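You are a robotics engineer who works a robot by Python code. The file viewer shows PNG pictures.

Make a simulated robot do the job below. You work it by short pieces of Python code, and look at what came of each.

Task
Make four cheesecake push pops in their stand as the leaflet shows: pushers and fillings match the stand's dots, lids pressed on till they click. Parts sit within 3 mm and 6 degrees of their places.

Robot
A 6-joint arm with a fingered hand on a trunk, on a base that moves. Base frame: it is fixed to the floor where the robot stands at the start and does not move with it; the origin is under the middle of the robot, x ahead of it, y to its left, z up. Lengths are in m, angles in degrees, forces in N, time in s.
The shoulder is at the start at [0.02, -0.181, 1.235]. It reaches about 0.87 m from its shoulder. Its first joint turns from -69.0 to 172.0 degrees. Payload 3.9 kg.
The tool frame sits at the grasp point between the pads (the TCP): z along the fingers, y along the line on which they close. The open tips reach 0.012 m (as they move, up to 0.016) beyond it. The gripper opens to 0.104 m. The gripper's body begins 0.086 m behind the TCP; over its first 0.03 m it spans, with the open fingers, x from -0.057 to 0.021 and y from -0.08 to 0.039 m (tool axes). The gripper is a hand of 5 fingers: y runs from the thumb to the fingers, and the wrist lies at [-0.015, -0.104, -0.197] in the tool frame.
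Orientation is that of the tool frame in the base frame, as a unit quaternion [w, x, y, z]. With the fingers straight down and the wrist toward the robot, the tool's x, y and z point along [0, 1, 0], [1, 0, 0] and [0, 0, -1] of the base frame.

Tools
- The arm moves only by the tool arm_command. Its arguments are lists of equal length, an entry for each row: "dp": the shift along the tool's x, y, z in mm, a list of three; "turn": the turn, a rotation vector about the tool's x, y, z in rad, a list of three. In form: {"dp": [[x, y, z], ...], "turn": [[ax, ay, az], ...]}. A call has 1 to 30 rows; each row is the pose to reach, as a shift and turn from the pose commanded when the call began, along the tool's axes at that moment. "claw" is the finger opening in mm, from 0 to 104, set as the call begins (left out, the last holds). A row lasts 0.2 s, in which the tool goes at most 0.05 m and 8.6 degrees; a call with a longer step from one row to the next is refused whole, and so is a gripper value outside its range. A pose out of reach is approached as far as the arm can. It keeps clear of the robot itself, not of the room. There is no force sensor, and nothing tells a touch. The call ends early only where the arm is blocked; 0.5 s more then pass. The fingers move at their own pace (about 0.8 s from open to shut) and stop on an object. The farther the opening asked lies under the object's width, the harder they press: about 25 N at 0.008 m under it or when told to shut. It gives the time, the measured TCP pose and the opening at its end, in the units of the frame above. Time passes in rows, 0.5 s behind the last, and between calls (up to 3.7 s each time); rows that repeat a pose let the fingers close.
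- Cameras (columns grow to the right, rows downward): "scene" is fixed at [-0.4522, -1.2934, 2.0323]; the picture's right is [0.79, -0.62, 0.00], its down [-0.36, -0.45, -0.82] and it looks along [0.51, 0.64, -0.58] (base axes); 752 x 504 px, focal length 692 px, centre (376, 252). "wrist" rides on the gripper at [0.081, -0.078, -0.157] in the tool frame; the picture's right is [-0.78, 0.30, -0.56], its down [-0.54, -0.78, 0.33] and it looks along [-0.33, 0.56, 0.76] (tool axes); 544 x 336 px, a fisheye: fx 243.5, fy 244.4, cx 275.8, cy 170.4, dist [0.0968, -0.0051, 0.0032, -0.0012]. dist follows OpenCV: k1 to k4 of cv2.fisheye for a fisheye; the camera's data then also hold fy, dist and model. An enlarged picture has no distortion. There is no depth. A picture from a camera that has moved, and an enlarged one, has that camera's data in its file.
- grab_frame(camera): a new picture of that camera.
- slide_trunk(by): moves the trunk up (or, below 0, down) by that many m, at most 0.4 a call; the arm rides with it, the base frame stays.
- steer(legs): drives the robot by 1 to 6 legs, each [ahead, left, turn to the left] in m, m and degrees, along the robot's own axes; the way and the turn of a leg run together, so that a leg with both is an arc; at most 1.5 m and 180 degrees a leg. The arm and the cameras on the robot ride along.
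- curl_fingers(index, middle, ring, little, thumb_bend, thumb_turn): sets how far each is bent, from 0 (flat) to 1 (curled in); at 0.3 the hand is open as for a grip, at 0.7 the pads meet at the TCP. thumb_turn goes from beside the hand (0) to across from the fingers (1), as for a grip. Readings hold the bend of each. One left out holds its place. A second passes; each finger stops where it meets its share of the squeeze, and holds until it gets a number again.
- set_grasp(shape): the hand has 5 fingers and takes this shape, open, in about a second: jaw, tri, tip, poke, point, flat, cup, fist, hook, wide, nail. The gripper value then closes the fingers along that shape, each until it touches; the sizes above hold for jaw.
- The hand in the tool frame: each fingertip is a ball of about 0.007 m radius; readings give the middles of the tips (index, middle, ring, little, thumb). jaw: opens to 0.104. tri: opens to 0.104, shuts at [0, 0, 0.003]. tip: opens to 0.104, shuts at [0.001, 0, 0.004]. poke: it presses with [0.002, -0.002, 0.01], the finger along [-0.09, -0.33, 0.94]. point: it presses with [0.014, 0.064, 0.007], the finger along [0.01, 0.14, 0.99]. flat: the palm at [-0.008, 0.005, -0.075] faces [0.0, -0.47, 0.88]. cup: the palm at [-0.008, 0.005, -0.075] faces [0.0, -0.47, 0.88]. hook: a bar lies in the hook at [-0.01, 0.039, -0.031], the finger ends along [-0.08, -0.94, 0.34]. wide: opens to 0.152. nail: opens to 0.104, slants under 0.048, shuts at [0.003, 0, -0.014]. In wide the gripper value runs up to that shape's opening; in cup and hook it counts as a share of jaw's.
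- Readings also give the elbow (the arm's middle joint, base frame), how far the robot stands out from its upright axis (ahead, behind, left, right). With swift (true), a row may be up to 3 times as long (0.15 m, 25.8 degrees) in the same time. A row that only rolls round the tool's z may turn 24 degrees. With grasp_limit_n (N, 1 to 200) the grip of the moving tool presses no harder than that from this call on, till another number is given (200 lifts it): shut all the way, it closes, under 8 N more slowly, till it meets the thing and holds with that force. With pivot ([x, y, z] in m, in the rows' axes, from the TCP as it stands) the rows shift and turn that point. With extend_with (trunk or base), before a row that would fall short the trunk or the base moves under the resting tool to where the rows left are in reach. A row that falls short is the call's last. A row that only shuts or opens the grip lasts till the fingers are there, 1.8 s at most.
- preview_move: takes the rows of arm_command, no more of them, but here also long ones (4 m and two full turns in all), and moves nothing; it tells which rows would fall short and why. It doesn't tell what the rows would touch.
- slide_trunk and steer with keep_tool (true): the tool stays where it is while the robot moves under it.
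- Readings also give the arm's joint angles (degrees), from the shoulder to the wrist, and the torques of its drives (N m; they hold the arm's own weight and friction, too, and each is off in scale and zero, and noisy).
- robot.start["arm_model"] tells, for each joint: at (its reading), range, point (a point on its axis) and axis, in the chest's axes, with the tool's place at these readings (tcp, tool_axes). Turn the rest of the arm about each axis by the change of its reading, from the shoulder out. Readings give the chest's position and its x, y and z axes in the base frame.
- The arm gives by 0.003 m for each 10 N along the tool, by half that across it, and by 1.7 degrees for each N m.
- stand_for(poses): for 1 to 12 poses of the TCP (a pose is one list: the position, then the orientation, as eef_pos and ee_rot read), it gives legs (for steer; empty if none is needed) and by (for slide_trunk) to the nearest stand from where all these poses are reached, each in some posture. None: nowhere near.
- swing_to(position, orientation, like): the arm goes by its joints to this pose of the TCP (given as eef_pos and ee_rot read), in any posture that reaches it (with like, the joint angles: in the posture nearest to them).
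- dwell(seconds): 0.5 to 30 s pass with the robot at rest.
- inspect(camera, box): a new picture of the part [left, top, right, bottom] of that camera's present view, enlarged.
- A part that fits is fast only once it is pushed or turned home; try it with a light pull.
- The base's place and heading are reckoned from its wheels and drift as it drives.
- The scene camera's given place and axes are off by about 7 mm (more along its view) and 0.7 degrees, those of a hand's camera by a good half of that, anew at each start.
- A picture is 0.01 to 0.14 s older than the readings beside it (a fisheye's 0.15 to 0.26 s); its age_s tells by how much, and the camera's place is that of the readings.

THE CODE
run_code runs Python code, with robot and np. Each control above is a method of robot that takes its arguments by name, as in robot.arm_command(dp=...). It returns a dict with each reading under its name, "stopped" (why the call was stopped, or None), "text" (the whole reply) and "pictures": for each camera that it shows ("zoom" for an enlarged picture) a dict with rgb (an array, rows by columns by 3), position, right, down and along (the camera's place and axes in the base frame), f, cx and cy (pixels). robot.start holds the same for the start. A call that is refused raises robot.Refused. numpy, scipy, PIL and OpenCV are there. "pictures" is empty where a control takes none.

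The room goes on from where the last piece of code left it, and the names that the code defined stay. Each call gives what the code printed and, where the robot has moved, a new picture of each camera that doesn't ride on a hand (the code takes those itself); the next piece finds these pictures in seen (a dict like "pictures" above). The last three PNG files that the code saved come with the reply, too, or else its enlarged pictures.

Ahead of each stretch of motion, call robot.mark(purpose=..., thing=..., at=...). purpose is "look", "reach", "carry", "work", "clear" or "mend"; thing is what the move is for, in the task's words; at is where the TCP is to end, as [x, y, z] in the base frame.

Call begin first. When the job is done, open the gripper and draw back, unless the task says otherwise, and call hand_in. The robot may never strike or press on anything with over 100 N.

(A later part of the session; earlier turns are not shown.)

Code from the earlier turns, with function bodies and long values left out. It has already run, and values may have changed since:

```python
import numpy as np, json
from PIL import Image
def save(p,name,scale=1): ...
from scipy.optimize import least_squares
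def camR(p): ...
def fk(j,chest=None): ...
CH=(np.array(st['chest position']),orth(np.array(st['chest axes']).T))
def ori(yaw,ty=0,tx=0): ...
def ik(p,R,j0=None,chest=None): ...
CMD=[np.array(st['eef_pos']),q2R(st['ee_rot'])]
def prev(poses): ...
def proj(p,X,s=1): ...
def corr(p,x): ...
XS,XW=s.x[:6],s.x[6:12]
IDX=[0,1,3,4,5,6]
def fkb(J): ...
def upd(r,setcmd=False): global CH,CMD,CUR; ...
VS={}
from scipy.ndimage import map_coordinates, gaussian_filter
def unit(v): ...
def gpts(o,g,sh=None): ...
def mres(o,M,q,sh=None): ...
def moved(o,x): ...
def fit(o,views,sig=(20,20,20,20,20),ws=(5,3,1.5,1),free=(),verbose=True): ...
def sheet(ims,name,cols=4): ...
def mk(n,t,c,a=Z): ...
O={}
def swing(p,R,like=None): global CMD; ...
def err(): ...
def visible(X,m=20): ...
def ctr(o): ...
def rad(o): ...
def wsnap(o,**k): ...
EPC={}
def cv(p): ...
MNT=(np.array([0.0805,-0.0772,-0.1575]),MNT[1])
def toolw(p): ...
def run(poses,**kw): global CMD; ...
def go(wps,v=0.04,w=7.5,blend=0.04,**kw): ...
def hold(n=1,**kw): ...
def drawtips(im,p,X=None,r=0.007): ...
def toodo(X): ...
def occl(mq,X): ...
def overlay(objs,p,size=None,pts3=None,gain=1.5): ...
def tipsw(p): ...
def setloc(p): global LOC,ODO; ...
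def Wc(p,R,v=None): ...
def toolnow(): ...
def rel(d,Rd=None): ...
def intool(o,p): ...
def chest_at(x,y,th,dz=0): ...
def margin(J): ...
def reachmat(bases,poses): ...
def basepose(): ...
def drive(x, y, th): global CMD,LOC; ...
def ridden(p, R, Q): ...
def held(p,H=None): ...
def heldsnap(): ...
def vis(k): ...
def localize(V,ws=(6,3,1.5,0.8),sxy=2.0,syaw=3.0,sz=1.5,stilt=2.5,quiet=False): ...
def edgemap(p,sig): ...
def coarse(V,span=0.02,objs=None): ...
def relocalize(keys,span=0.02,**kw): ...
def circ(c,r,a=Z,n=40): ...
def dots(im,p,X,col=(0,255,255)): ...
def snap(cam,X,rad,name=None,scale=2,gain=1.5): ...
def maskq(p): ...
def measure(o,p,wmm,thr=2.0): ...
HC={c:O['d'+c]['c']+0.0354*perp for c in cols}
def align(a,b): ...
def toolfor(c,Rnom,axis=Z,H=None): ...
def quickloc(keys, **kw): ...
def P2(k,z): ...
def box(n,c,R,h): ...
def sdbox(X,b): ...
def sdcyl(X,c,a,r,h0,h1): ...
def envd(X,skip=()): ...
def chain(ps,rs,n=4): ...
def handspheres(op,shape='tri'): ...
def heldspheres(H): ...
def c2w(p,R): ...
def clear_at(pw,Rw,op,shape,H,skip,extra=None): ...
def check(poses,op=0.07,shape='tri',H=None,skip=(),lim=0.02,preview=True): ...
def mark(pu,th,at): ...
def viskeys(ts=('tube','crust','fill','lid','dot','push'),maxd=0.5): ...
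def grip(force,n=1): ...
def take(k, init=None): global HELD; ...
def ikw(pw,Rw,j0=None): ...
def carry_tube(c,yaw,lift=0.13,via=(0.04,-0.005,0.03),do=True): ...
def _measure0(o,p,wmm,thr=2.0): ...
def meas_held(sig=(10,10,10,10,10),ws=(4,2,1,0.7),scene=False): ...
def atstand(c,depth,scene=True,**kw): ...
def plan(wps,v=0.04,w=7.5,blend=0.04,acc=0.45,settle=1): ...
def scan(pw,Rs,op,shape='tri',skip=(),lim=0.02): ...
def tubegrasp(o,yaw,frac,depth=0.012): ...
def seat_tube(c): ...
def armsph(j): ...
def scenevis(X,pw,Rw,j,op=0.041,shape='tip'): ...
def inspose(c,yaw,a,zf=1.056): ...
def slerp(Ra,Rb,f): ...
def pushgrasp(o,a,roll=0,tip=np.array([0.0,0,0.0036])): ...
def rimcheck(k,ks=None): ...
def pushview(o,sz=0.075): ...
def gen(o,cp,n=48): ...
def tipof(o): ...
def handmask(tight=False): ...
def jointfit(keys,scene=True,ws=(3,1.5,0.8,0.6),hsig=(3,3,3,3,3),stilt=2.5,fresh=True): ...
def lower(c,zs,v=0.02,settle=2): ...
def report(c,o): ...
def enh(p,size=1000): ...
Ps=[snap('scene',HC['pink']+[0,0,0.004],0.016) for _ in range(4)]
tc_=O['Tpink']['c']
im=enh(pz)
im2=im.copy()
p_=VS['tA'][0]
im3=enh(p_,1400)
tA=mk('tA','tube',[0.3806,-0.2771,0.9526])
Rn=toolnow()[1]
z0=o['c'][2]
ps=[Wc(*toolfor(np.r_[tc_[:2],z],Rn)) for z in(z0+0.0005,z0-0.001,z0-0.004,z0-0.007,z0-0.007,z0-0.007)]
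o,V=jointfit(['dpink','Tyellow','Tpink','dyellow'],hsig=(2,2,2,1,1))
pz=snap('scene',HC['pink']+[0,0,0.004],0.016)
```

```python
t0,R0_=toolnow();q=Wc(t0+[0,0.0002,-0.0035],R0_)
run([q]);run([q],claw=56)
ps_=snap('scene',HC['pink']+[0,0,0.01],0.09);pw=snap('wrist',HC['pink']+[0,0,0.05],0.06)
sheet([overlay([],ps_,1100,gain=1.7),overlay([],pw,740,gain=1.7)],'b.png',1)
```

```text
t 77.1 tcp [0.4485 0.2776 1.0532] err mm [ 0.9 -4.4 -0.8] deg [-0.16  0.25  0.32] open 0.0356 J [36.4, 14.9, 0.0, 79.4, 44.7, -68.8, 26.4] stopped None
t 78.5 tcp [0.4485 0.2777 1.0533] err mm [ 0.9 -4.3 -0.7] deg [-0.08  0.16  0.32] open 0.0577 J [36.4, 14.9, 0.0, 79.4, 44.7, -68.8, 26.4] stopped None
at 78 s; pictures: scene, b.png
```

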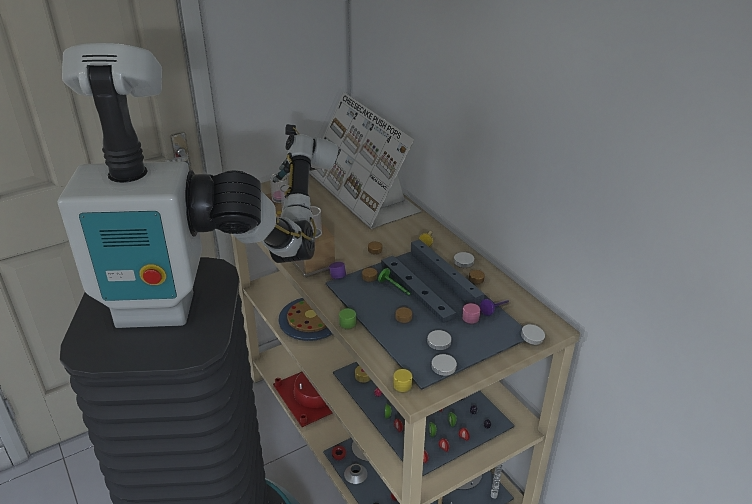

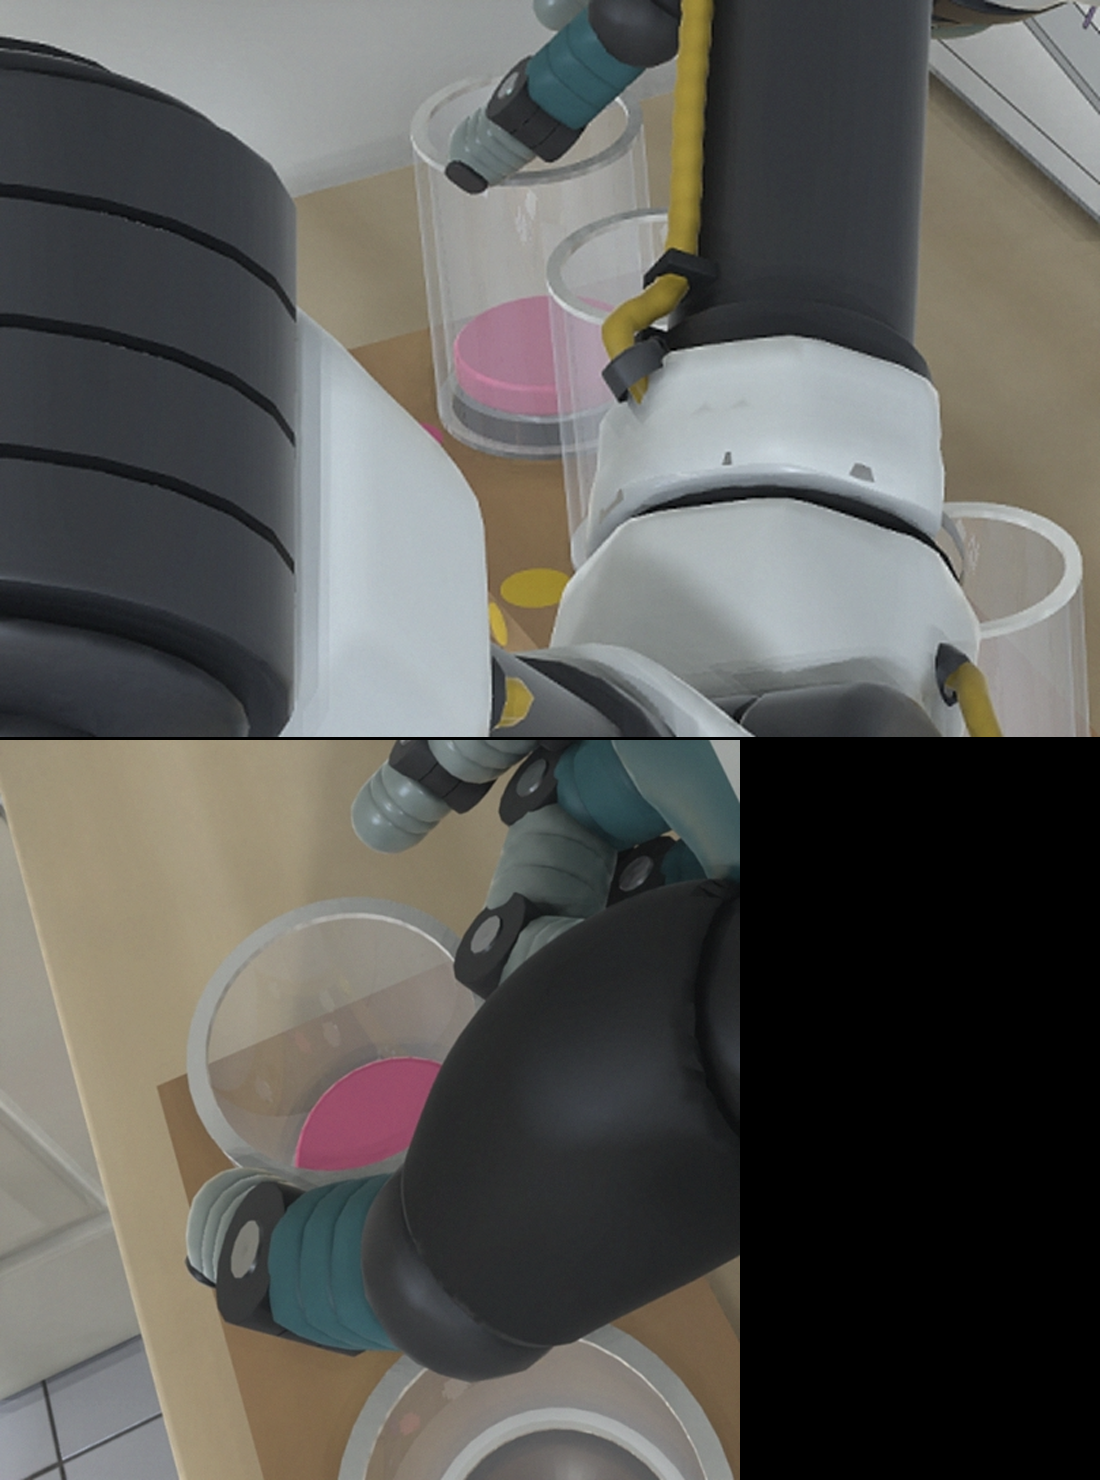

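```python
HELD=None
def insscan(c,a_,ys,j0=[10,20,0,100,0,-50,60]):
    for yaw in ys:
        p_,R=inspose(c,yaw,a_);d=clear_at(p_,R,0.054,'tip',None,());j,e=ikw(p_,R,j0);j2,e2=ikw(p_+[0,0,0.095],R,j)
        da={k:(v-armsph(j)[:,3]).min() for k,v in envd(armsph(j)[:,:3]).items()}
        print(c,a_,yaw,np.round(j[IDX]).astype(int),round(e),np.round(j2[IDX]).astype(int),round(e2),{k:'%.0f %s'%(v[0]*1000,v[1]) for k,v in d.items() if v[0]<0.012 and k!='T'+c},'arm %.0f'%(min(da.values())*1e3),'lo',scenevis([np.r_[p_[:2],z] for z in(0.975,1.0,1.03)],p_+[0,0,0.02],R,j),'hi',scenevis([np.r_[p_[:2],z] for z in(1.06,1.09,1.12)],p_+[0,0,0.095],R,j2))
scan(None,{(a_,r_):pushgrasp(O['pg'],a_,r_) for a_ in(-52,-56) for r_ in(6,10)},0.052,'tip',skip=('pg',),lim=0.03)
insscan('green',-56,(-45,-35,-25,-15,-5,5,15,25,90,100))
for k in ['tL']: pass
p_=snap('scene',HC['pink']+[0,0,0.012],0.04)
Ppink=fit(mk('Ppink','push',np.r_[O['Tpink']['c'][:2],0.984]),[p_],sig=(0.7,0.7,5,1,1));print(Ppink['c']-HC['pink'])
```

```text
(-52, 6) [ -3  24  96 -24 -80  44] 0 {'table': '19 thumb', 'mat': '10 thumb', 'lowbar': '4 index', 'stand': '9 cam', 'c2': '17 thumb', 'Tgreen': '14 cam'}
(-52, 10) [ -5  23  95 -29 -78  48] 0 {'table': '16 thumb', 'mat': '8 thumb', 'lowbar': '6 index', 'stand': '4 cam', 'c2': '16 thumb', 'Tgreen': '15 cam'}
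(-56, 6) [ -6  26  98 -20 -79  47] 0 {'table': '19 thumb', 'mat': '11 thumb', 'lowbar': '4 index', 'stand': '21 cam', 'c2': '17 thumb', 'Tgreen': '22 cam'}
(-56, 10) [ -7  25  98 -25 -77  50] 0 {'table': '16 thumb', 'mat': '8 thumb', 'lowbar': '6 index', 'stand': '17 cam', 'c2': '17 thumb', 'Tgreen': '23 cam'}
green -56 -45 [ -1 -12 115 -58 -67 114] 0 [ 11 -16 124 -57 -78  97] 0 {} arm 155 lo [ 25.   6. -11.] hi [22. -2. -5.]
green -56 -35 [ -4  -7 120 -46 -64 106] 0 [  8 -10 129 -44 -79  90] 0 {} arm 155 lo [ 25.   6. -16.] hi [ 22.  -1. -10.]
green -56 -25 [ -7   1 124 -32 -62 101] 0 [  5   0 134 -29 -81  88] 0 {} arm 155 lo [ 24.   5. -13.] hi [21. -2. -9.]
green -56 -15 [-10  11 127 -19 -59  99] 0 [  1  15 138 -12 -80  93] 0 {} arm 155 lo [  1.  -3. -16.] hi [ -0.  -5. -21.]
green -56 -5 [-14  24 128  -6 -54 101] 0 [ -7  36 139   3 -71 106] 0 {} arm 155 lo [-39. -33. -42.] hi [-38. -45. -39.]
green -56 5 [-18  38 126   5 -44 103] 0 [-22  68 135   4 -49 134] 5 {} arm 155 lo [-28. -25. -32.] hi [-21. -17. -35.]
green -56 15 [-21  50 124  16 -32 101] 0 [-22  72 130   9 -37 130] 20 {} arm 155 lo [-25. -12.   2.] hi [-31. -14. -13.]
green -56 25 [-22  60 121  34 -23  90] 0 [-25  80 123  15 -19 126] 27 {} arm 155 lo [-51. -36. -18.] hi [-47. -31. -12.]
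green -56 90 [  35   39   67   98 -104  -11] 0 [  39   44   76  106 -105    2] 0 {'Tpurple': '10 index'} arm 139 lo [-53. -63. -46.] hi [-39. -22.  -5.]
green -56 100 [  44   34   55   91 -115  -20] 2 [  45   39   69  102 -115   -4] 7 {'Tpurple': '10 index'} arm 123 lo [-30. -45. -52.] hi [-55. -34. -13.]
Ppink [0.4509 0.2696 0.9832] axis [ 0.017 -0.017  1.   ] inl ['42/98 0.23'] {}
[-0.0013  0.0001  0.0144]
at 78 s; pictures: 407_zoom.png
```

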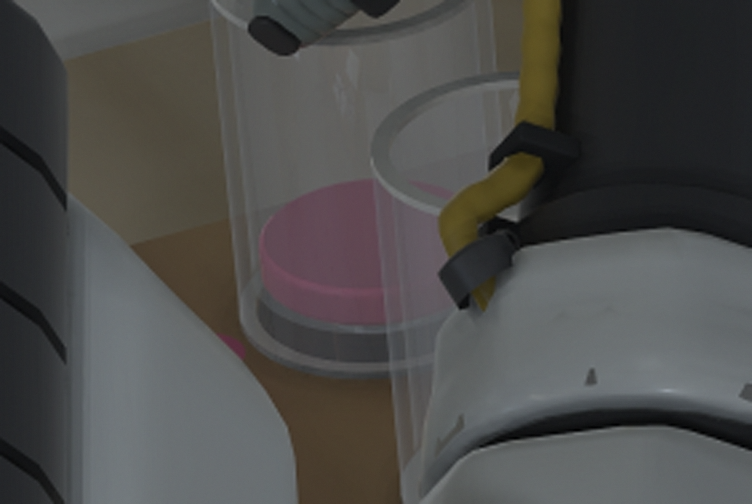

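```python
t0,R0_=toolnow();cpos=t0+R0_@np.array([0.081,-0.078,-0.162])
p_=snap('scene',cpos,0.06);im=drawtips(overlay([],p_,900),p_,[cpos],0.025);Image.fromarray(im).save('a.png')
gp,gR=pushgrasp(O['pg'],-57,8);hov=gp+[0,-0.002,0.042]
ps=plan([Wc(t0+[0.005,-0.01,0.05],R0_,0.03),Wc(np.array([0.53,0.06,1.11]),slerp(R0_,gR,0.45)),Wc(np.array([0.53,-0.145,1.04]),gR),Wc(hov,gR,0.028)],blend=0.06,settle=2);check(ps,0.056,'tip',lim=0.035)
```

```text
rows 20 ik err 0.0 margin 17 max step [5. 4. 5. 8. 4. 3.] end [ -7.  31. 106. -17. -84.  48.]
  near: {'pg': '23mm thumb r17', 'Tpink': '13mm thumb r0', 'Tyellow': '20mm thumb r0', 'Tgreen': '27mm cam r17'}
   every row is in reach
at 78 s; pictures: scene, a.png
```

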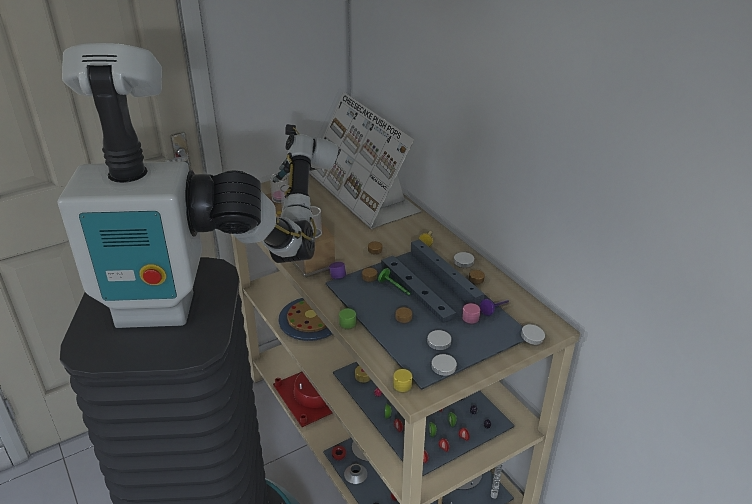

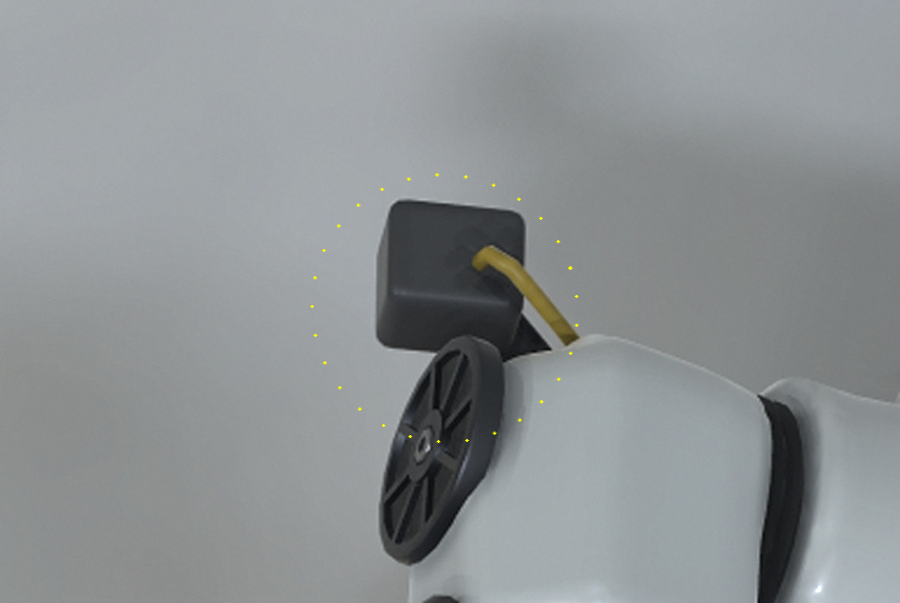

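```python
def armpts(j):
    _,_,P,A=fkb(np.array(j,float)[IDX][None]);P=P[0]@CH[1].T+CH[0];A=A[0]@CH[1].T
    Wp=P[3]+A[3]*((P[4]-P[3])@A[3]);side=unit(Wp-P[4])
    S=chain([P[0],P[1]],[0.07,0.075],2)+chain([P[1],P[2]],[0.06,0.05],6)+[np.r_[P[2]+A[2]*s,0.058] for s in(-0.03,0.03)]+chain([P[2],P[3],Wp],[0.058,0.05,0.036],5)+chain([Wp+side*0.012,P[4]-side*0.012],[0.04,0.046],3)
    return np.array(S)
def armsph(j):
    jn=np.array(CUR['joint angles'],float);off=fk(jn)[0]-CMD[0];S=armpts(j);S[:,:3]=(S[:,:3]-off-LOC['cp'])@LOC['Ro'].T+LOC['t'];return S
def check(poses,op=0.07,shape='tri',H=None,skip=(),lim=0.02,preview=True):
    j=np.array(CUR['joint angles'],float);out=[j[IDX].tolist()+[0]];best={};pp=[tuple(CMD)]+list(poses);off=fk(j)[0]-CMD[0]
    for i,(p,R) in enumerate(poses):
        j,e=ik(p+off,R,j);out.append(np.r_[j[IDX],e]);arm=armsph(j)
        for t in(0.5,1):
            pw,Rw=c2w(pp[i][0]*(1-t)+p*t,slerp(pp[i][1],R,t))
            for k,(d,n) in clear_at(pw,Rw,op,shape,H,skip,arm).items():
                if d<best.get(k,(9,))[0]: best[k]=(d,n,i)
    out=np.array(out);print('rows',len(poses),'ik err %.1f'%out[:,6].max(),'margin %.0f'%margin(out[:,:6]).min(),'max step',np.round(abs(np.diff(out[:,:6],axis=0)).max(0)),'end',np.round(out[-1,:6]))
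    print('  near:',{k:'%.0fmm %s r%d'%(v[0]*1000,v[1],v[2]) for k,v in best.items() if v[0]<lim})
    if preview: print('  ',prev(poses[:30]).split('\n')[0])
    return best
p_=snap('scene',np.array([0.3,-0.05,1.2]),0.33);im=overlay([],p_,1300)
for s_ in armsph(np.array(CUR['joint angles'])): drawtips(im,p_,[s_[:3]],s_[3])
Image.fromarray(im).save('a.png')
check(ps+[Wc(gp,gR)],0.054,'tip',lim=0.04);
```

```text
rows 21 ik err 0.0 margin 17 max step [5. 4. 7. 8. 7. 3.] end [ -7.  26.  99. -21. -77.  49.]
  near: {'table': '17mm thumb r20', 'mat': '9mm thumb r20', 'lowbar': '5mm index r20', 'stand': '22mm cam r20', 'c2': '18mm thumb r20', 'pg': '6mm thumb r20', 'Tpink': '12mm thumb r0', 'Tyellow': '20mm thumb r0', 'Tgreen': '25mm cam r20'}
   every row is in reach
at 78 s; pictures: scene, a.png
```

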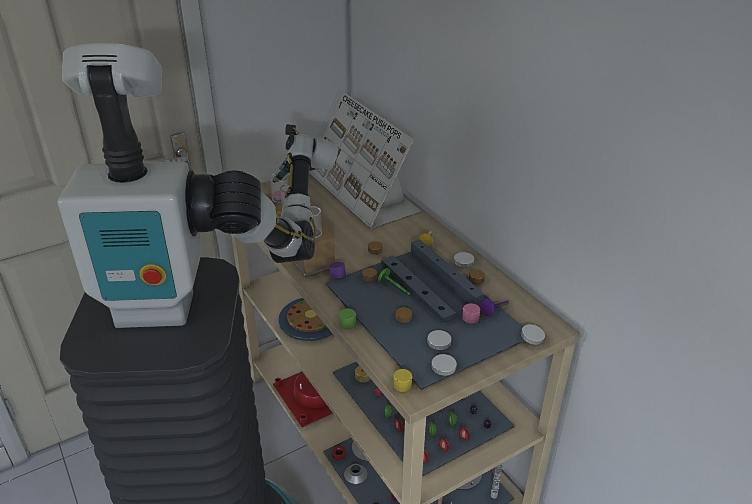

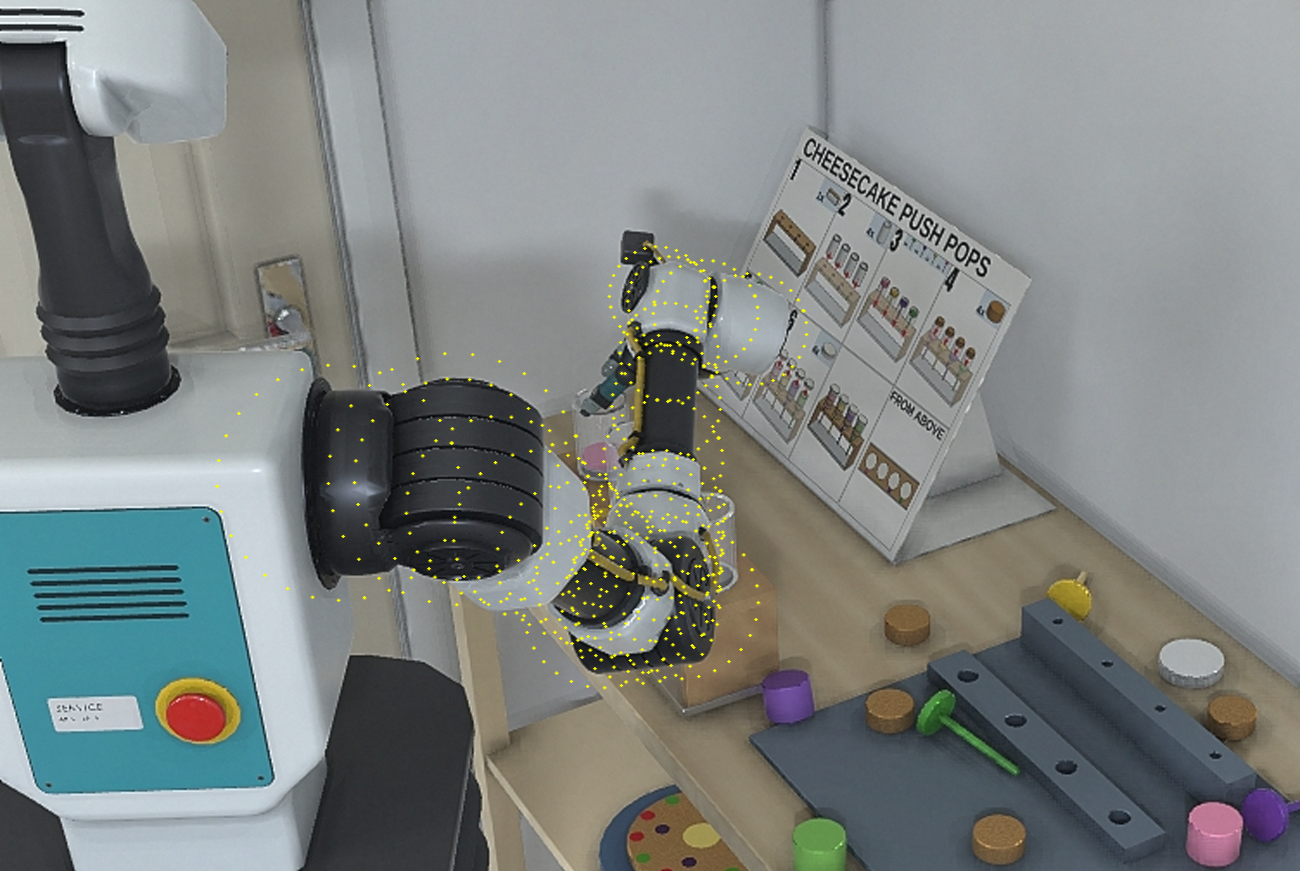

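```python
mark('reach','green pusher',gp);run(ps)
ks=[k for k in viskeys() if k[0] not in 'Td' and k not in('lA','c4','pv')];print(ks);V=quickloc(ks)
ps=plan([Wc(gp+[0,0,0.015],gR),Wc(gp+[0,0,0.0005],gR,0.01)],v=0.018,settle=2);check(ps,0.054,'tip');run(ps)
V,dc=rimcheck('pg',list({*[k for k in viskeys() if k[0] not in 'Td' and k not in('lA','c4','pv')],'pg'}))
```

```text
t 83.2 tcp [ 0.5155 -0.1264  0.9368] err mm [ 0.1 -4.  -0. ] deg [0.23 0.06 0.21] open 0.0577 J [-6.8, 30.3, 0.0, 105.8, -17.4, -84.3, 47.6] stopped None
['c2', 'c3', 'fp', 'fv', 'pg', 'py']
loc shift mm [-1.8 -1.3  0.3] mrad [-1.2  3.6  0.1] tool [ 0.5133 -0.1391  0.937 ] c2:53/54 c3:54/54 fp:30/31 fv:60/62 pg:64/66 py:63/83
  off plan mm [-2.33 -0.93  0.23] deg [ 0.2   0.12 -0.05]
rows 7 ik err 0.0 margin 31 max step [0. 1. 3. 2. 2. 0.] end [ -6.  26.  98. -22. -77.  49.]
  near: {'table': '18mm thumb r4', 'mat': '10mm thumb r4', 'lowbar': '5mm index r4', 'c2': '18mm thumb r4', 'pg': '6mm thumb r3'}
   every row is in reach
t 84.7 tcp [ 0.5182 -0.123   0.894 ] err mm [ 0.5 -3.6 -1.1] deg [0.23 0.33 0.2 ] open 0.0577 J [-6.0, 26.3, 0.0, 97.9, -21.4, -77.2, 48.8] stopped None
loc shift mm [1.4 1.1 2.5] mrad [ 0.5  3.2 -0.7] tool [ 0.5183 -0.1343  0.8964] c3:54/54 c2:53/54 pg:36/40 py:57/82 fv:59/62
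  off plan mm [2.66 1.89 1.09] deg [ 0.22  0.09 -0.06]
tips rel. disc middle (axial, across, up) mm [[-1.9, 37.8, 0.5], [-2.4, -32.6, 1.5]]
at 85 s; pictures: scene, b.png
```

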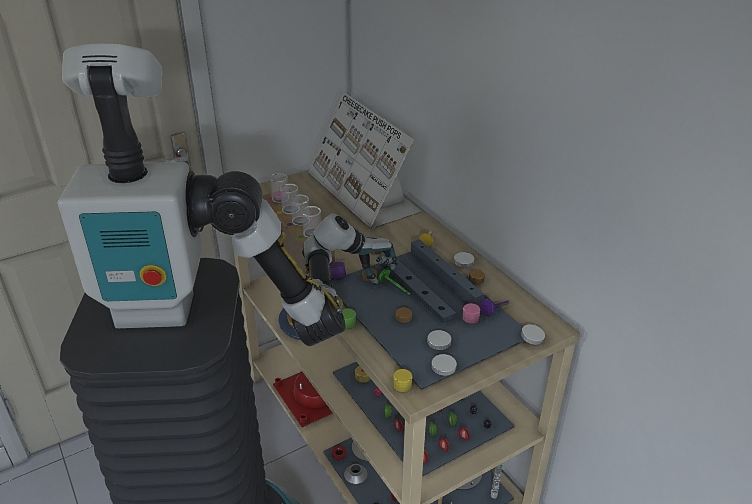

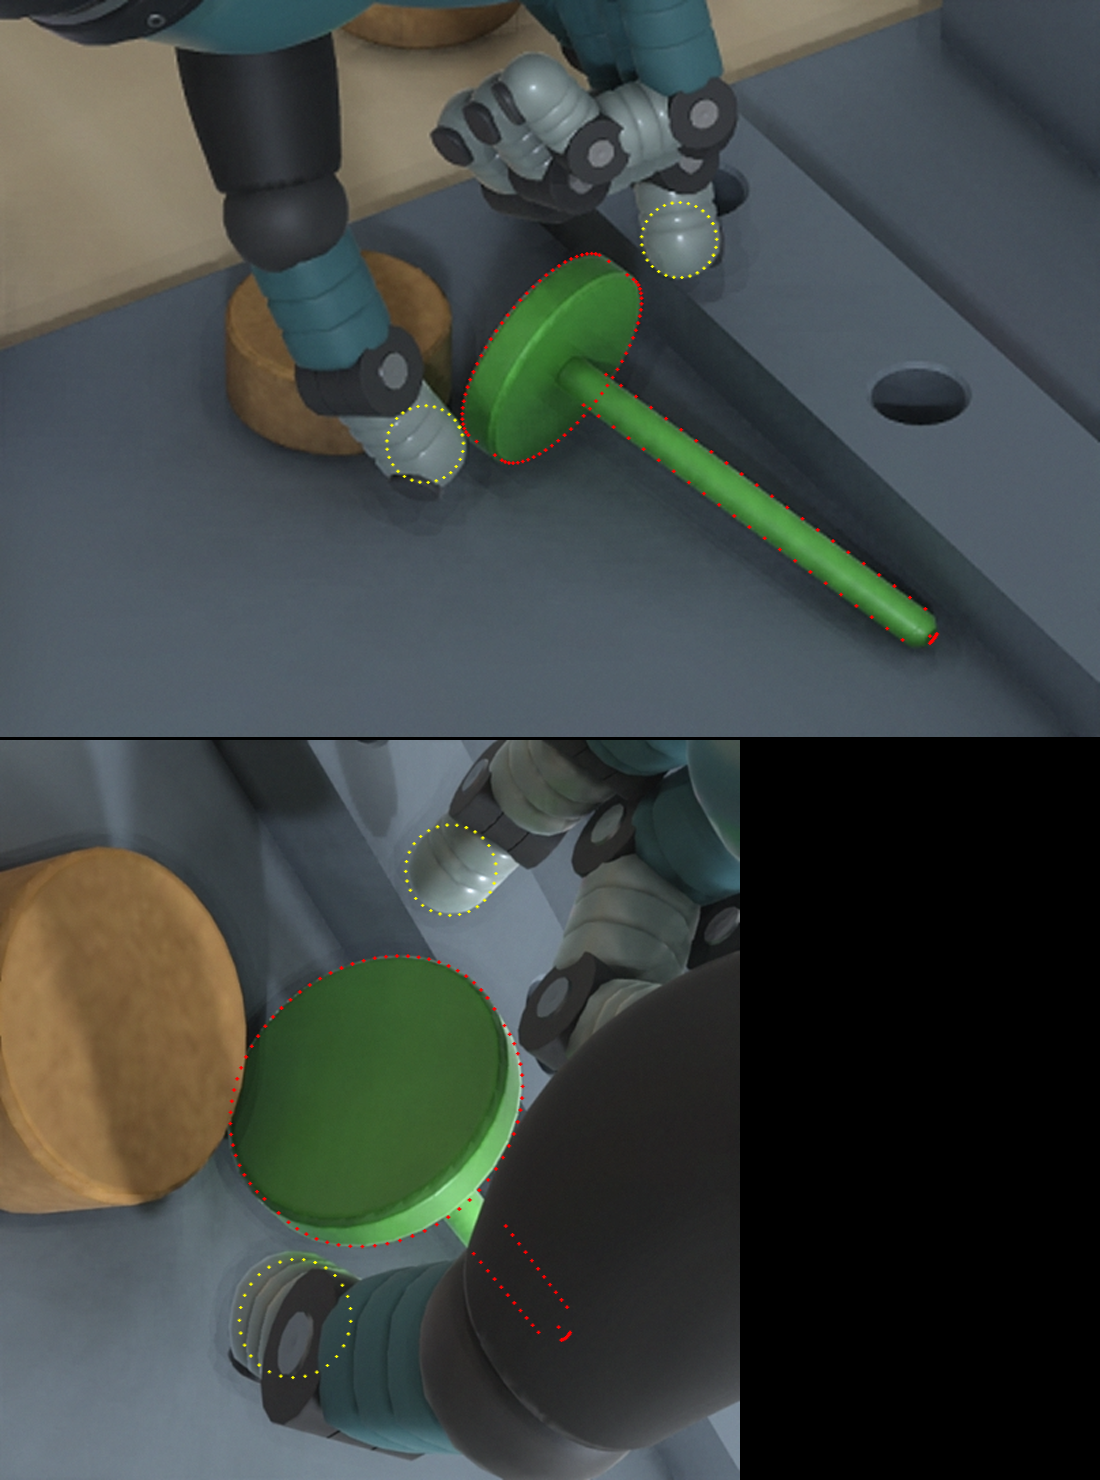

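```python
def pinch(k,dc,ks,frac=0.85):
    global HELD
    t0,R0_=toolnow();q=Wc(t0+dc*frac,R0_)
    run([q]);run([q,q],claw=0,grasp_limit_n=6) if np.linalg.norm(dc)>0.0025 else run([q,q],claw=0,grasp_limit_n=6)
    print(CUR['fingertips'][0],CUR['fingertips'][4]);V=quickloc(ks)
    t,R=toolnow();o=O.pop(k);HELD=dict(t='push',c=R.T@(o['c']-t),a=R.T@o['a'],k=k)
    o,ph=meas_held(scene=True);pushview(o);return o
o=pinch('pg',dc,['c2','c3','fv','py'])
t0,R0_=toolnow();tc_=O['Tgreen']['c'];pe=toolfor(np.r_[tc_[:2],1.152],ori(-28,57))
ps=plan([Wc(t0+[0.003,-0.004,0.07],R0_,0.025),Wc(np.array([0.51,-0.11,1.08]),slerp(R0_,pe[1],0.5)),Wc(np.array([0.455,-0.015,1.155]),slerp(R0_,pe[1],0.92)),Wc(*pe,0.025)],v=0.04,w=6.5,blend=0.06,settle=2);check(ps,0.041,'tip',H=HELD,lim=0.03);
```

```text
t 85.2 tcp [ 0.5155 -0.1234  0.8938] err mm [-0.5 -2.1  0.2] deg [0.42 0.18 0.16] open 0.0577 J [-6.6, 26.3, 0.0, 98.3, -21.6, -77.1, 49.2] stopped None
t 86.8 tcp [ 0.5155 -0.1235  0.8935] err mm [-0.5 -2.2 -0.1] deg [0.09 0.29 0.03] open 0.0371 J [-6.6, 26.3, 0.0, 98.3, -21.6, -77.1, 49.1] stopped None
[-0.0009, 0.0245, 0.0042] [0.0006, -0.028, 0.0034]
loc shift mm [ 0.9 -0.1  1.3] mrad [1.2 3.4 1.3] tool [ 0.5157 -0.136   0.8941] c2:53/54 c3:54/54 fv:59/62 py:57/82
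  off plan mm [-0.81  0.18 -0.74] deg [0.02 0.01 0.04]
held [ 0.5141 -0.1339  0.8923] axis [-0.189  0.96   0.205] inl ['24/82 0.26', '98/104 0.05'] {}
held in tool [ 2.77 -1.53  0.73] [ 0.838  -0.0161 -0.5454]
tips rel. disc (axial, across, other) [[1.6, 25.9, -0.9], [-1.0, -26.5, -1.1]] a angle -56.9
rows 21 ik err 20.1 margin 5 max step [11. 22.  4.  8.  4. 20.] end [  7.  -2. 133. -32. -81.  89.]
  near: {'table': '14mm held r0', 'mat': '5mm held r0', 'lowbar': '8mm held r0', 'stand': '27mm cam r0', 'c2': '14mm held r0', 'Tgreen': '17mm held r18'}
   would fall short: row 8, 9, 10, 11, 12, 13, 14, 15, 16 (row 8: the arm can't take that pose from this posture; short by 0.018 m and 6.0 degrees; another posture of the arm reaches the last pose; with extend_with the robot looks for a place from which the rows are in reach)
at 87 s; pictures: scene, b.png
```

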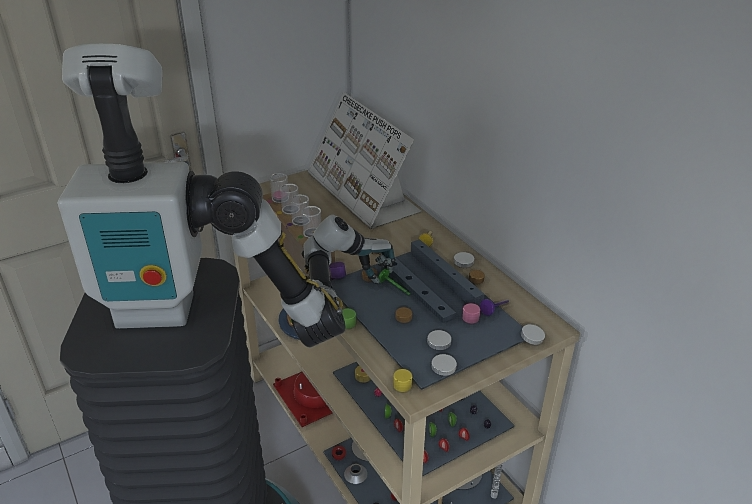

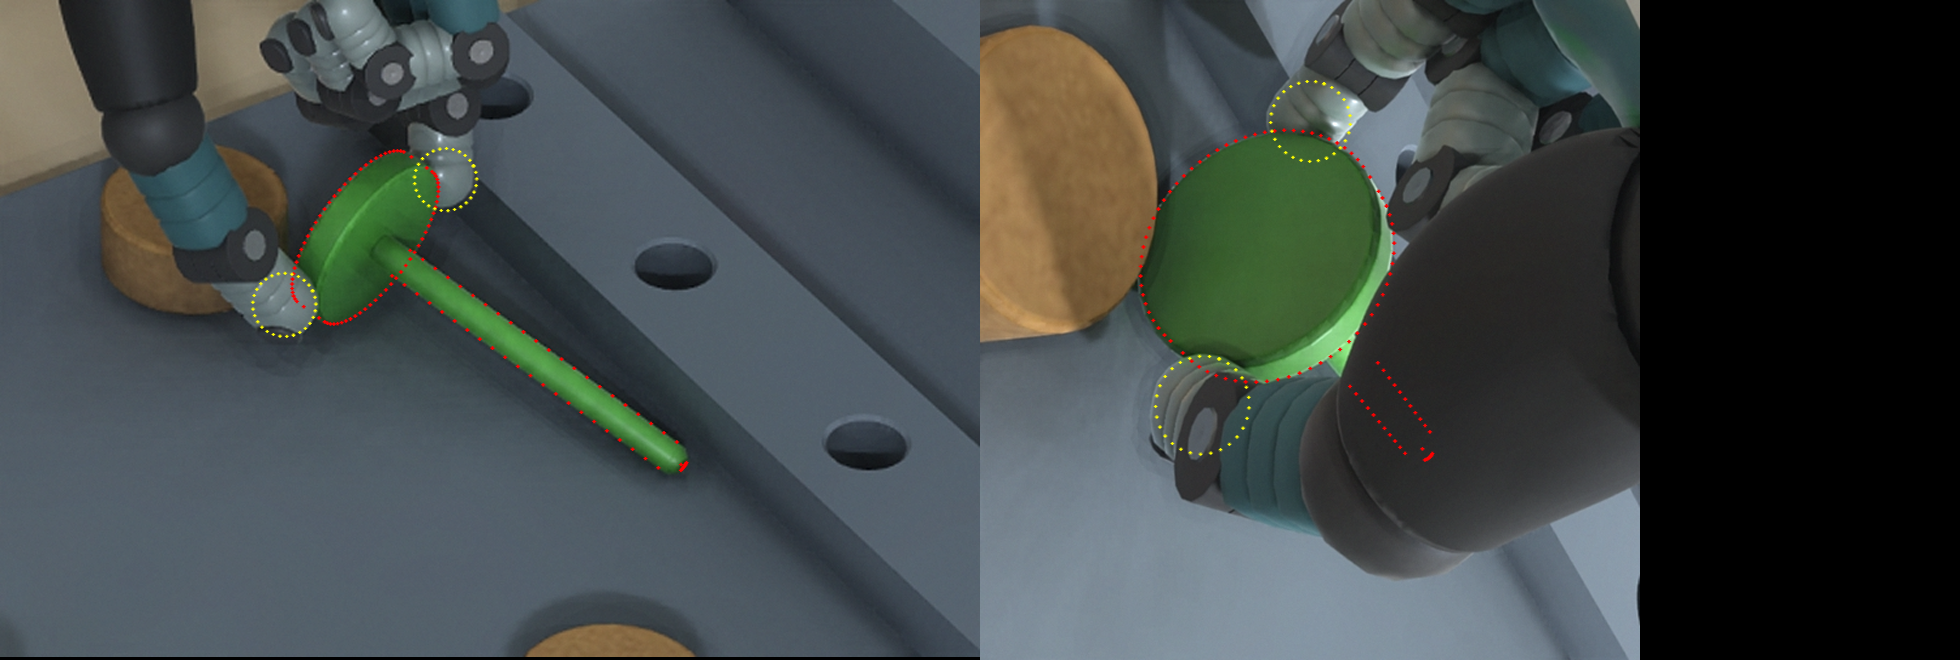

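```python
from scipy.interpolate import PchipInterpolator
def jplan(wps,seeds=None,v=0.04,w=6.5,jmax=9,n=24,settle=2,tail=(),vs=None):
    jn=np.array(CUR['joint angles'],float);f0=fk(jn);off=f0[0]-CMD[0];Js=[ik(CMD[0]+off,CMD[1],jn)[0]]
    for i,x in enumerate(wps):
        j,e=ik(x[0]+off,x[1],Js[-1] if not seeds or seeds[i] is None else seeds[i]);Js.append(j)
        if e>0.5: print('waypoint',i,'unreachable',e)
    Js=np.array(Js);s=np.r_[0,np.cumsum(np.linalg.norm(np.diff(Js,axis=0),axis=1)**0.8)];I=PchipInterpolator(s,Js);out=[];pl=CMD[0];jl=Js[0]
    for u in np.linspace(0,s[-1],n+1)[1:]:
        j=I(u);p,R,_=fk(j);p=p-off;k=min(np.searchsorted(s,u-1e-9)-1,len(wps)-1);vv=wps[k][2] if len(wps[k])>2 else v
        out.append((p,R,max(min(vv,np.linalg.norm(p-pl)*jmax/max(abs(j-jl).max(),1e-6)),0.004)));pl=p;jl=j
    out[-1]=(wps[-1][0],wps[-1][1],out[-1][2])
    return plan(out+list(tail),v=v,w=w,blend=0.02,settle=settle)
ps=jplan([Wc(t0+[0.003,-0.004,0.06],R0_,0.025),Wc(pe[0]+[0.035,-0.005,0.004],pe[1]),Wc(*pe,0.02)],seeds=[None,[5,0,0,134,-29,-81,88],None]);check(ps,0.041,'tip',H=HELD,lim=0.04);
```

```text
rows 21 ik err 0.0 margin 11 max step [1. 6. 4. 4. 4. 4.] end [  7.  -2. 133. -32. -81.  89.]
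  near: {'table': '13mm held r0', 'mat': '5mm held r0', 'lowbar': '5mm held r0', 'stand': '27mm cam r0', 'c2': '16mm held r0', 'Tgreen': '17mm held r18'}
   every row is in reach
at 87 s; pictures: scene
```

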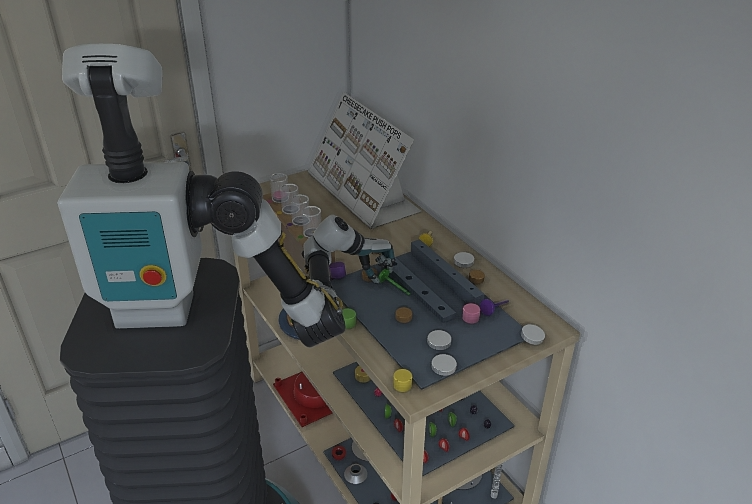

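```python
mark('carry','green pusher into its tube',np.r_[tc_[:2],1.055]);run(ps);print(CUR['fingertips'][0],CUR['fingertips'][4])
ks=viskeys(maxd=0.5);print(ks)
w=robot.grab_frame(camera='wrist')['pictures']['wrist'];save(w,'w.png',2)
ks=[k for k in ks if k not in('Tgreen','py','lA','c4')]
o,V=jointfit(ks,hsig=(3,3,3,3,3));pushview(o);report('green',o)
```

```text
t 91.3 tcp [0.4184 0.0636 1.1494] err mm [ 1.1 -3.2 -0.1] deg [0.14 0.05 0.04] open 0.0371 J [6.7, -1.9, 0.0, 132.5, -32.0, -80.9, 89.9] stopped None
[-0.0009, 0.0245, 0.0042] [-0.0001, -0.0289, 0.0032]
['dpink', 'dyellow', 'dpurple', 'dgreen', 'Tpink', 'Tyellow', 'Tpurple']
  off plan mm [1.83 0.43 0.72] deg [-0.18 -0.28 -0.22]
joint: tool [0.4217 0.0541 1.1508] dpink:24/24(0.03) dyellow:24/24(0.04) dpurple:24/24(0.03) dgreen:24/24(0.03) Tpink:80/81(0.06) Tyellow:93/93(0.04) Tpurple:77/81(0.04) held:30/30(0.06) held:23/42(0.22)
  held in tool [ 3.81 -2.51 -0.31] [ 0.8593 -0.0207 -0.5111] world axis [0.0102 0.041  0.9991]
tips rel. disc (axial, across, other) [[3.1, 26.9, -1.5], [0.8, -26.5, -1.0]] a angle -59.3
tip - tube [-0.15 -3.27 19.33] face [  0.82   0.63 114.44]
at 91 s; pictures: scene, w.png, b.png
```

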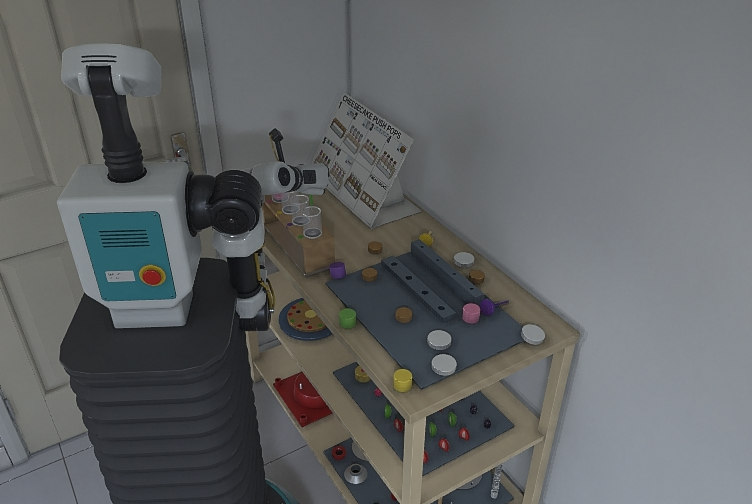

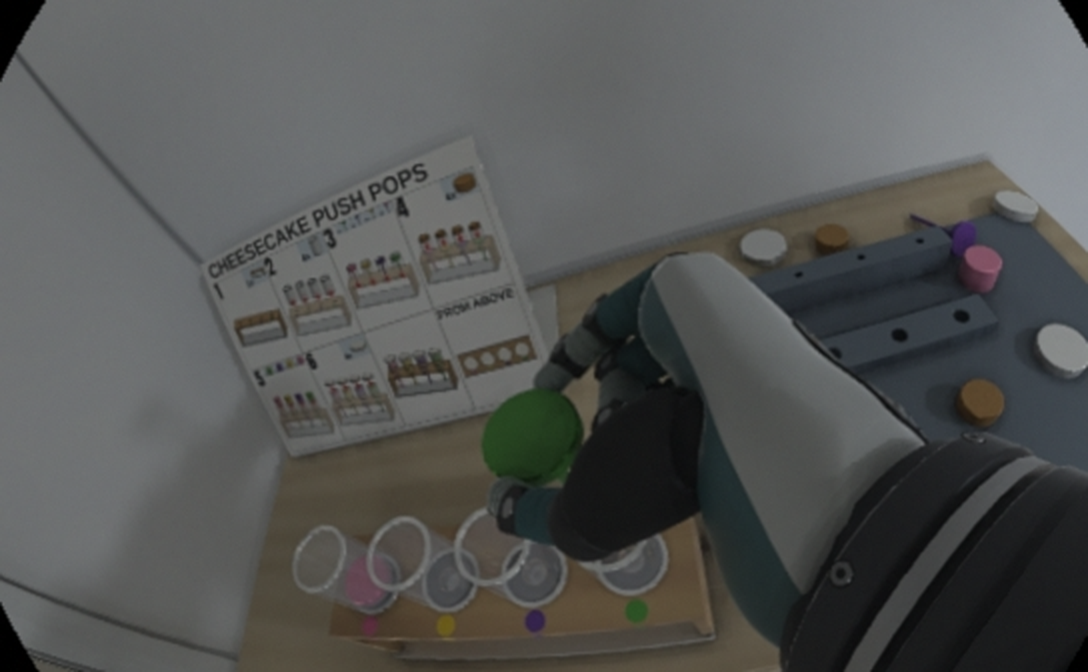

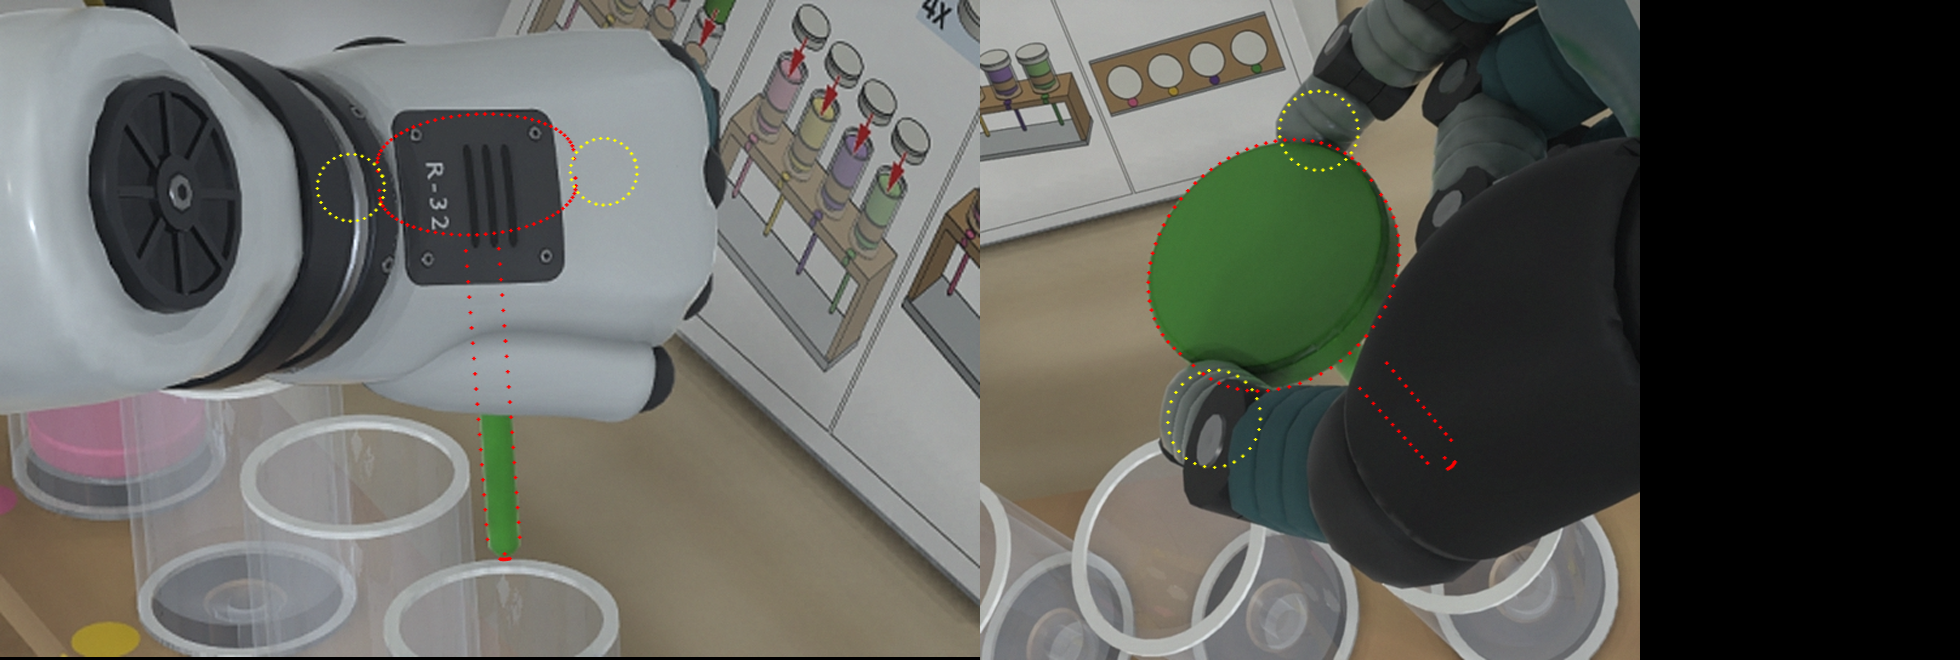

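```python
CHROMA={'green':(45,110,35),'pink':(170,70,115),'yellow':(190,160,25),'purple':(85,40,140),'crust':(130,90,45)}
def chroma(c):
    c=np.array(c,float);l=c.mean(-1,keepdims=True);return (c-l)/np.maximum(l,8)
_measure1=measure
def measure(o,p,wmm,thr=2.0):
    M=_measure1(o,p,wmm,thr)
    if M is None or not o.get('col'): return M
    q=cv(p);X=gpts(o,M['g']);U=np.array([g[3] for g in M['g']]);sg=np.sign(((proj(q,X+U*1e-3)-proj(q,X))*M['n']).sum(1))
    P=M['m']-M['n']*(sg*M['ppm']*0.0013)[:,None]-0.5;c=np.stack([map_coordinates(p['f32'][...,k],[P[:,1],P[:,0]],order=1) for k in range(3)],1)
    ref=chroma(CHROMA[o['col']]);cc=chroma(c);n=np.linalg.norm(cc,axis=1);k=(cc@unit(ref)>0.85*n)&(n>0.2*np.linalg.norm(ref))
    if k.sum()<5: return None
    return dict(g=[g for g,b in zip(M['g'],k) if b],m=M['m'][k],n=M['n'][k],ppm=M['ppm'][k],p=p,tot=M['tot'])
def held(p,H=None):
    H=H or HELD;t,R=toolw(p);return dict(n='held',t=H['t'],c=t+R@H['c'],a=R@H['a'],col=H.get('col'))
def jointfit(keys,scene=True,ws=(3,1.5,0.8,0.6),hsig=(3,3,3,3,3),stilt=2.5):
    V=quickloc(keys,quiet=True)
    ph=heldsnap();ep=ph['ep'];Rc=camR(ph);H0=dict(HELD);ps_=snap('scene',ctr(held(ph)),rad(held(ph))+0.015) if scene else None
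    x=np.r_[EPC[ep]*1e3,np.zeros(5)];o0=dict(t=H0['t'],c=H0['c'],a=H0['a'])
    def obj(x):
        q=corr(ph,x[:6]*1e-3);R=camR(q)@MNT[1].T;t=np.array(q['position'])-R@MNT[0];h=moved(o0,x[6:]);return dict(n='held',t=h['t'],c=t+R@h['c'],a=R@h['a'],col=H0.get('col'))
    for w in ws:
        EPC[ep]=x[:6]*1e-3;o=obj(x);c=max(w/5,0.15)
        Ms=[(k,M) for k,M in [(k,measure(O[k],p,w)) for k,p in V.items()]+[('held',measure(o,p,w)) for p in(ph,ps_) if p is not None] if M]
        qs=[corr(M['p'],XW) if M['p']['cam']=='wrist' else cv(M['p']) for k,M in Ms]
        def rs(x):
            o=obj(x);return [mres(o if k=='held' else O[k],M,corr(q,x[:6]*1e-3) if M['p']['cam']=='wrist' else q) for (k,M),q in zip(Ms,qs)]
        def f(x):
            r=np.concatenate(rs(x));return np.r_[np.sign(r)*np.sqrt(np.log1p((r/c)**2))*c/0.4,(Rc@x[:3])/[3,3,2],(Rc@x[3:6])/[stilt,stilt,3],x[6:]/hsig]
        x=least_squares(f,x).x
    EPC[ep]=x[:6]*1e-3;setloc(ph);o=obj(x);HELD['c'],HELD['a']=intool(o,ph)
    print('joint: tool',LOC['t'],' '.join('%s:%d/%d(%.2f)'%(k,(abs(r)<0.4).sum(),len(r),np.median(abs(r))) for (k,M),r in zip(Ms,rs(x))))
    print('  held in tool',np.round(HELD['c']*1000,2),HELD['a'],'world axis',np.round(o['a'],4));return o,V
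HELD.update(col='green',c=np.array([2.77,-1.53,0.73])*1e-3,a=unit([0.838,-0.0161,-0.5454]))
o,V=jointfit(ks,hsig=(1,1,1,2,2))
O['Tgreen']=fit(O['Tgreen'],[wsnap(O['Tgreen']),snap('scene',ctr(O['Tgreen']),0.06)],sig=(1,1,0.3,0.3,0.3),ws=(2,1,0.7));print(O['Tgreen']['c']-HC['green'])
pushview(o);report('green',o)
```

```text
off plan mm [-0.05 -0.07  0.01] deg [ 0.01 -0.   -0.01]
joint: tool [0.4217 0.054  1.1507] dpink:24/24(0.04) dyellow:24/24(0.04) dpurple:24/24(0.04) dgreen:24/24(0.02) Tpink:81/83(0.07) Tyellow:93/93(0.05) Tpurple:78/81(0.03) held:30/32(0.07) held:20/26(0.11)
  held in tool [ 3.08 -1.84  0.87] [ 0.8493 -0.0142 -0.5277] world axis [0.0066 0.0203 0.9998]
Tgreen [0.4194 0.0561 1.0397] axis [-0.001  0.001  1.   ] inl ['41/96 0.04', '96/96 0.03'] {}
[0.0009 0.0001 0.0709]
tips rel. disc (axial, across, other) [[1.7, 26.3, -0.7], [-0.3, -27.1, -0.3]] a angle -58.1
tip - tube [ 1.14 -1.05 18.02] face [  1.77   0.88 113.2 ]
at 91 s; pictures: b.png
```

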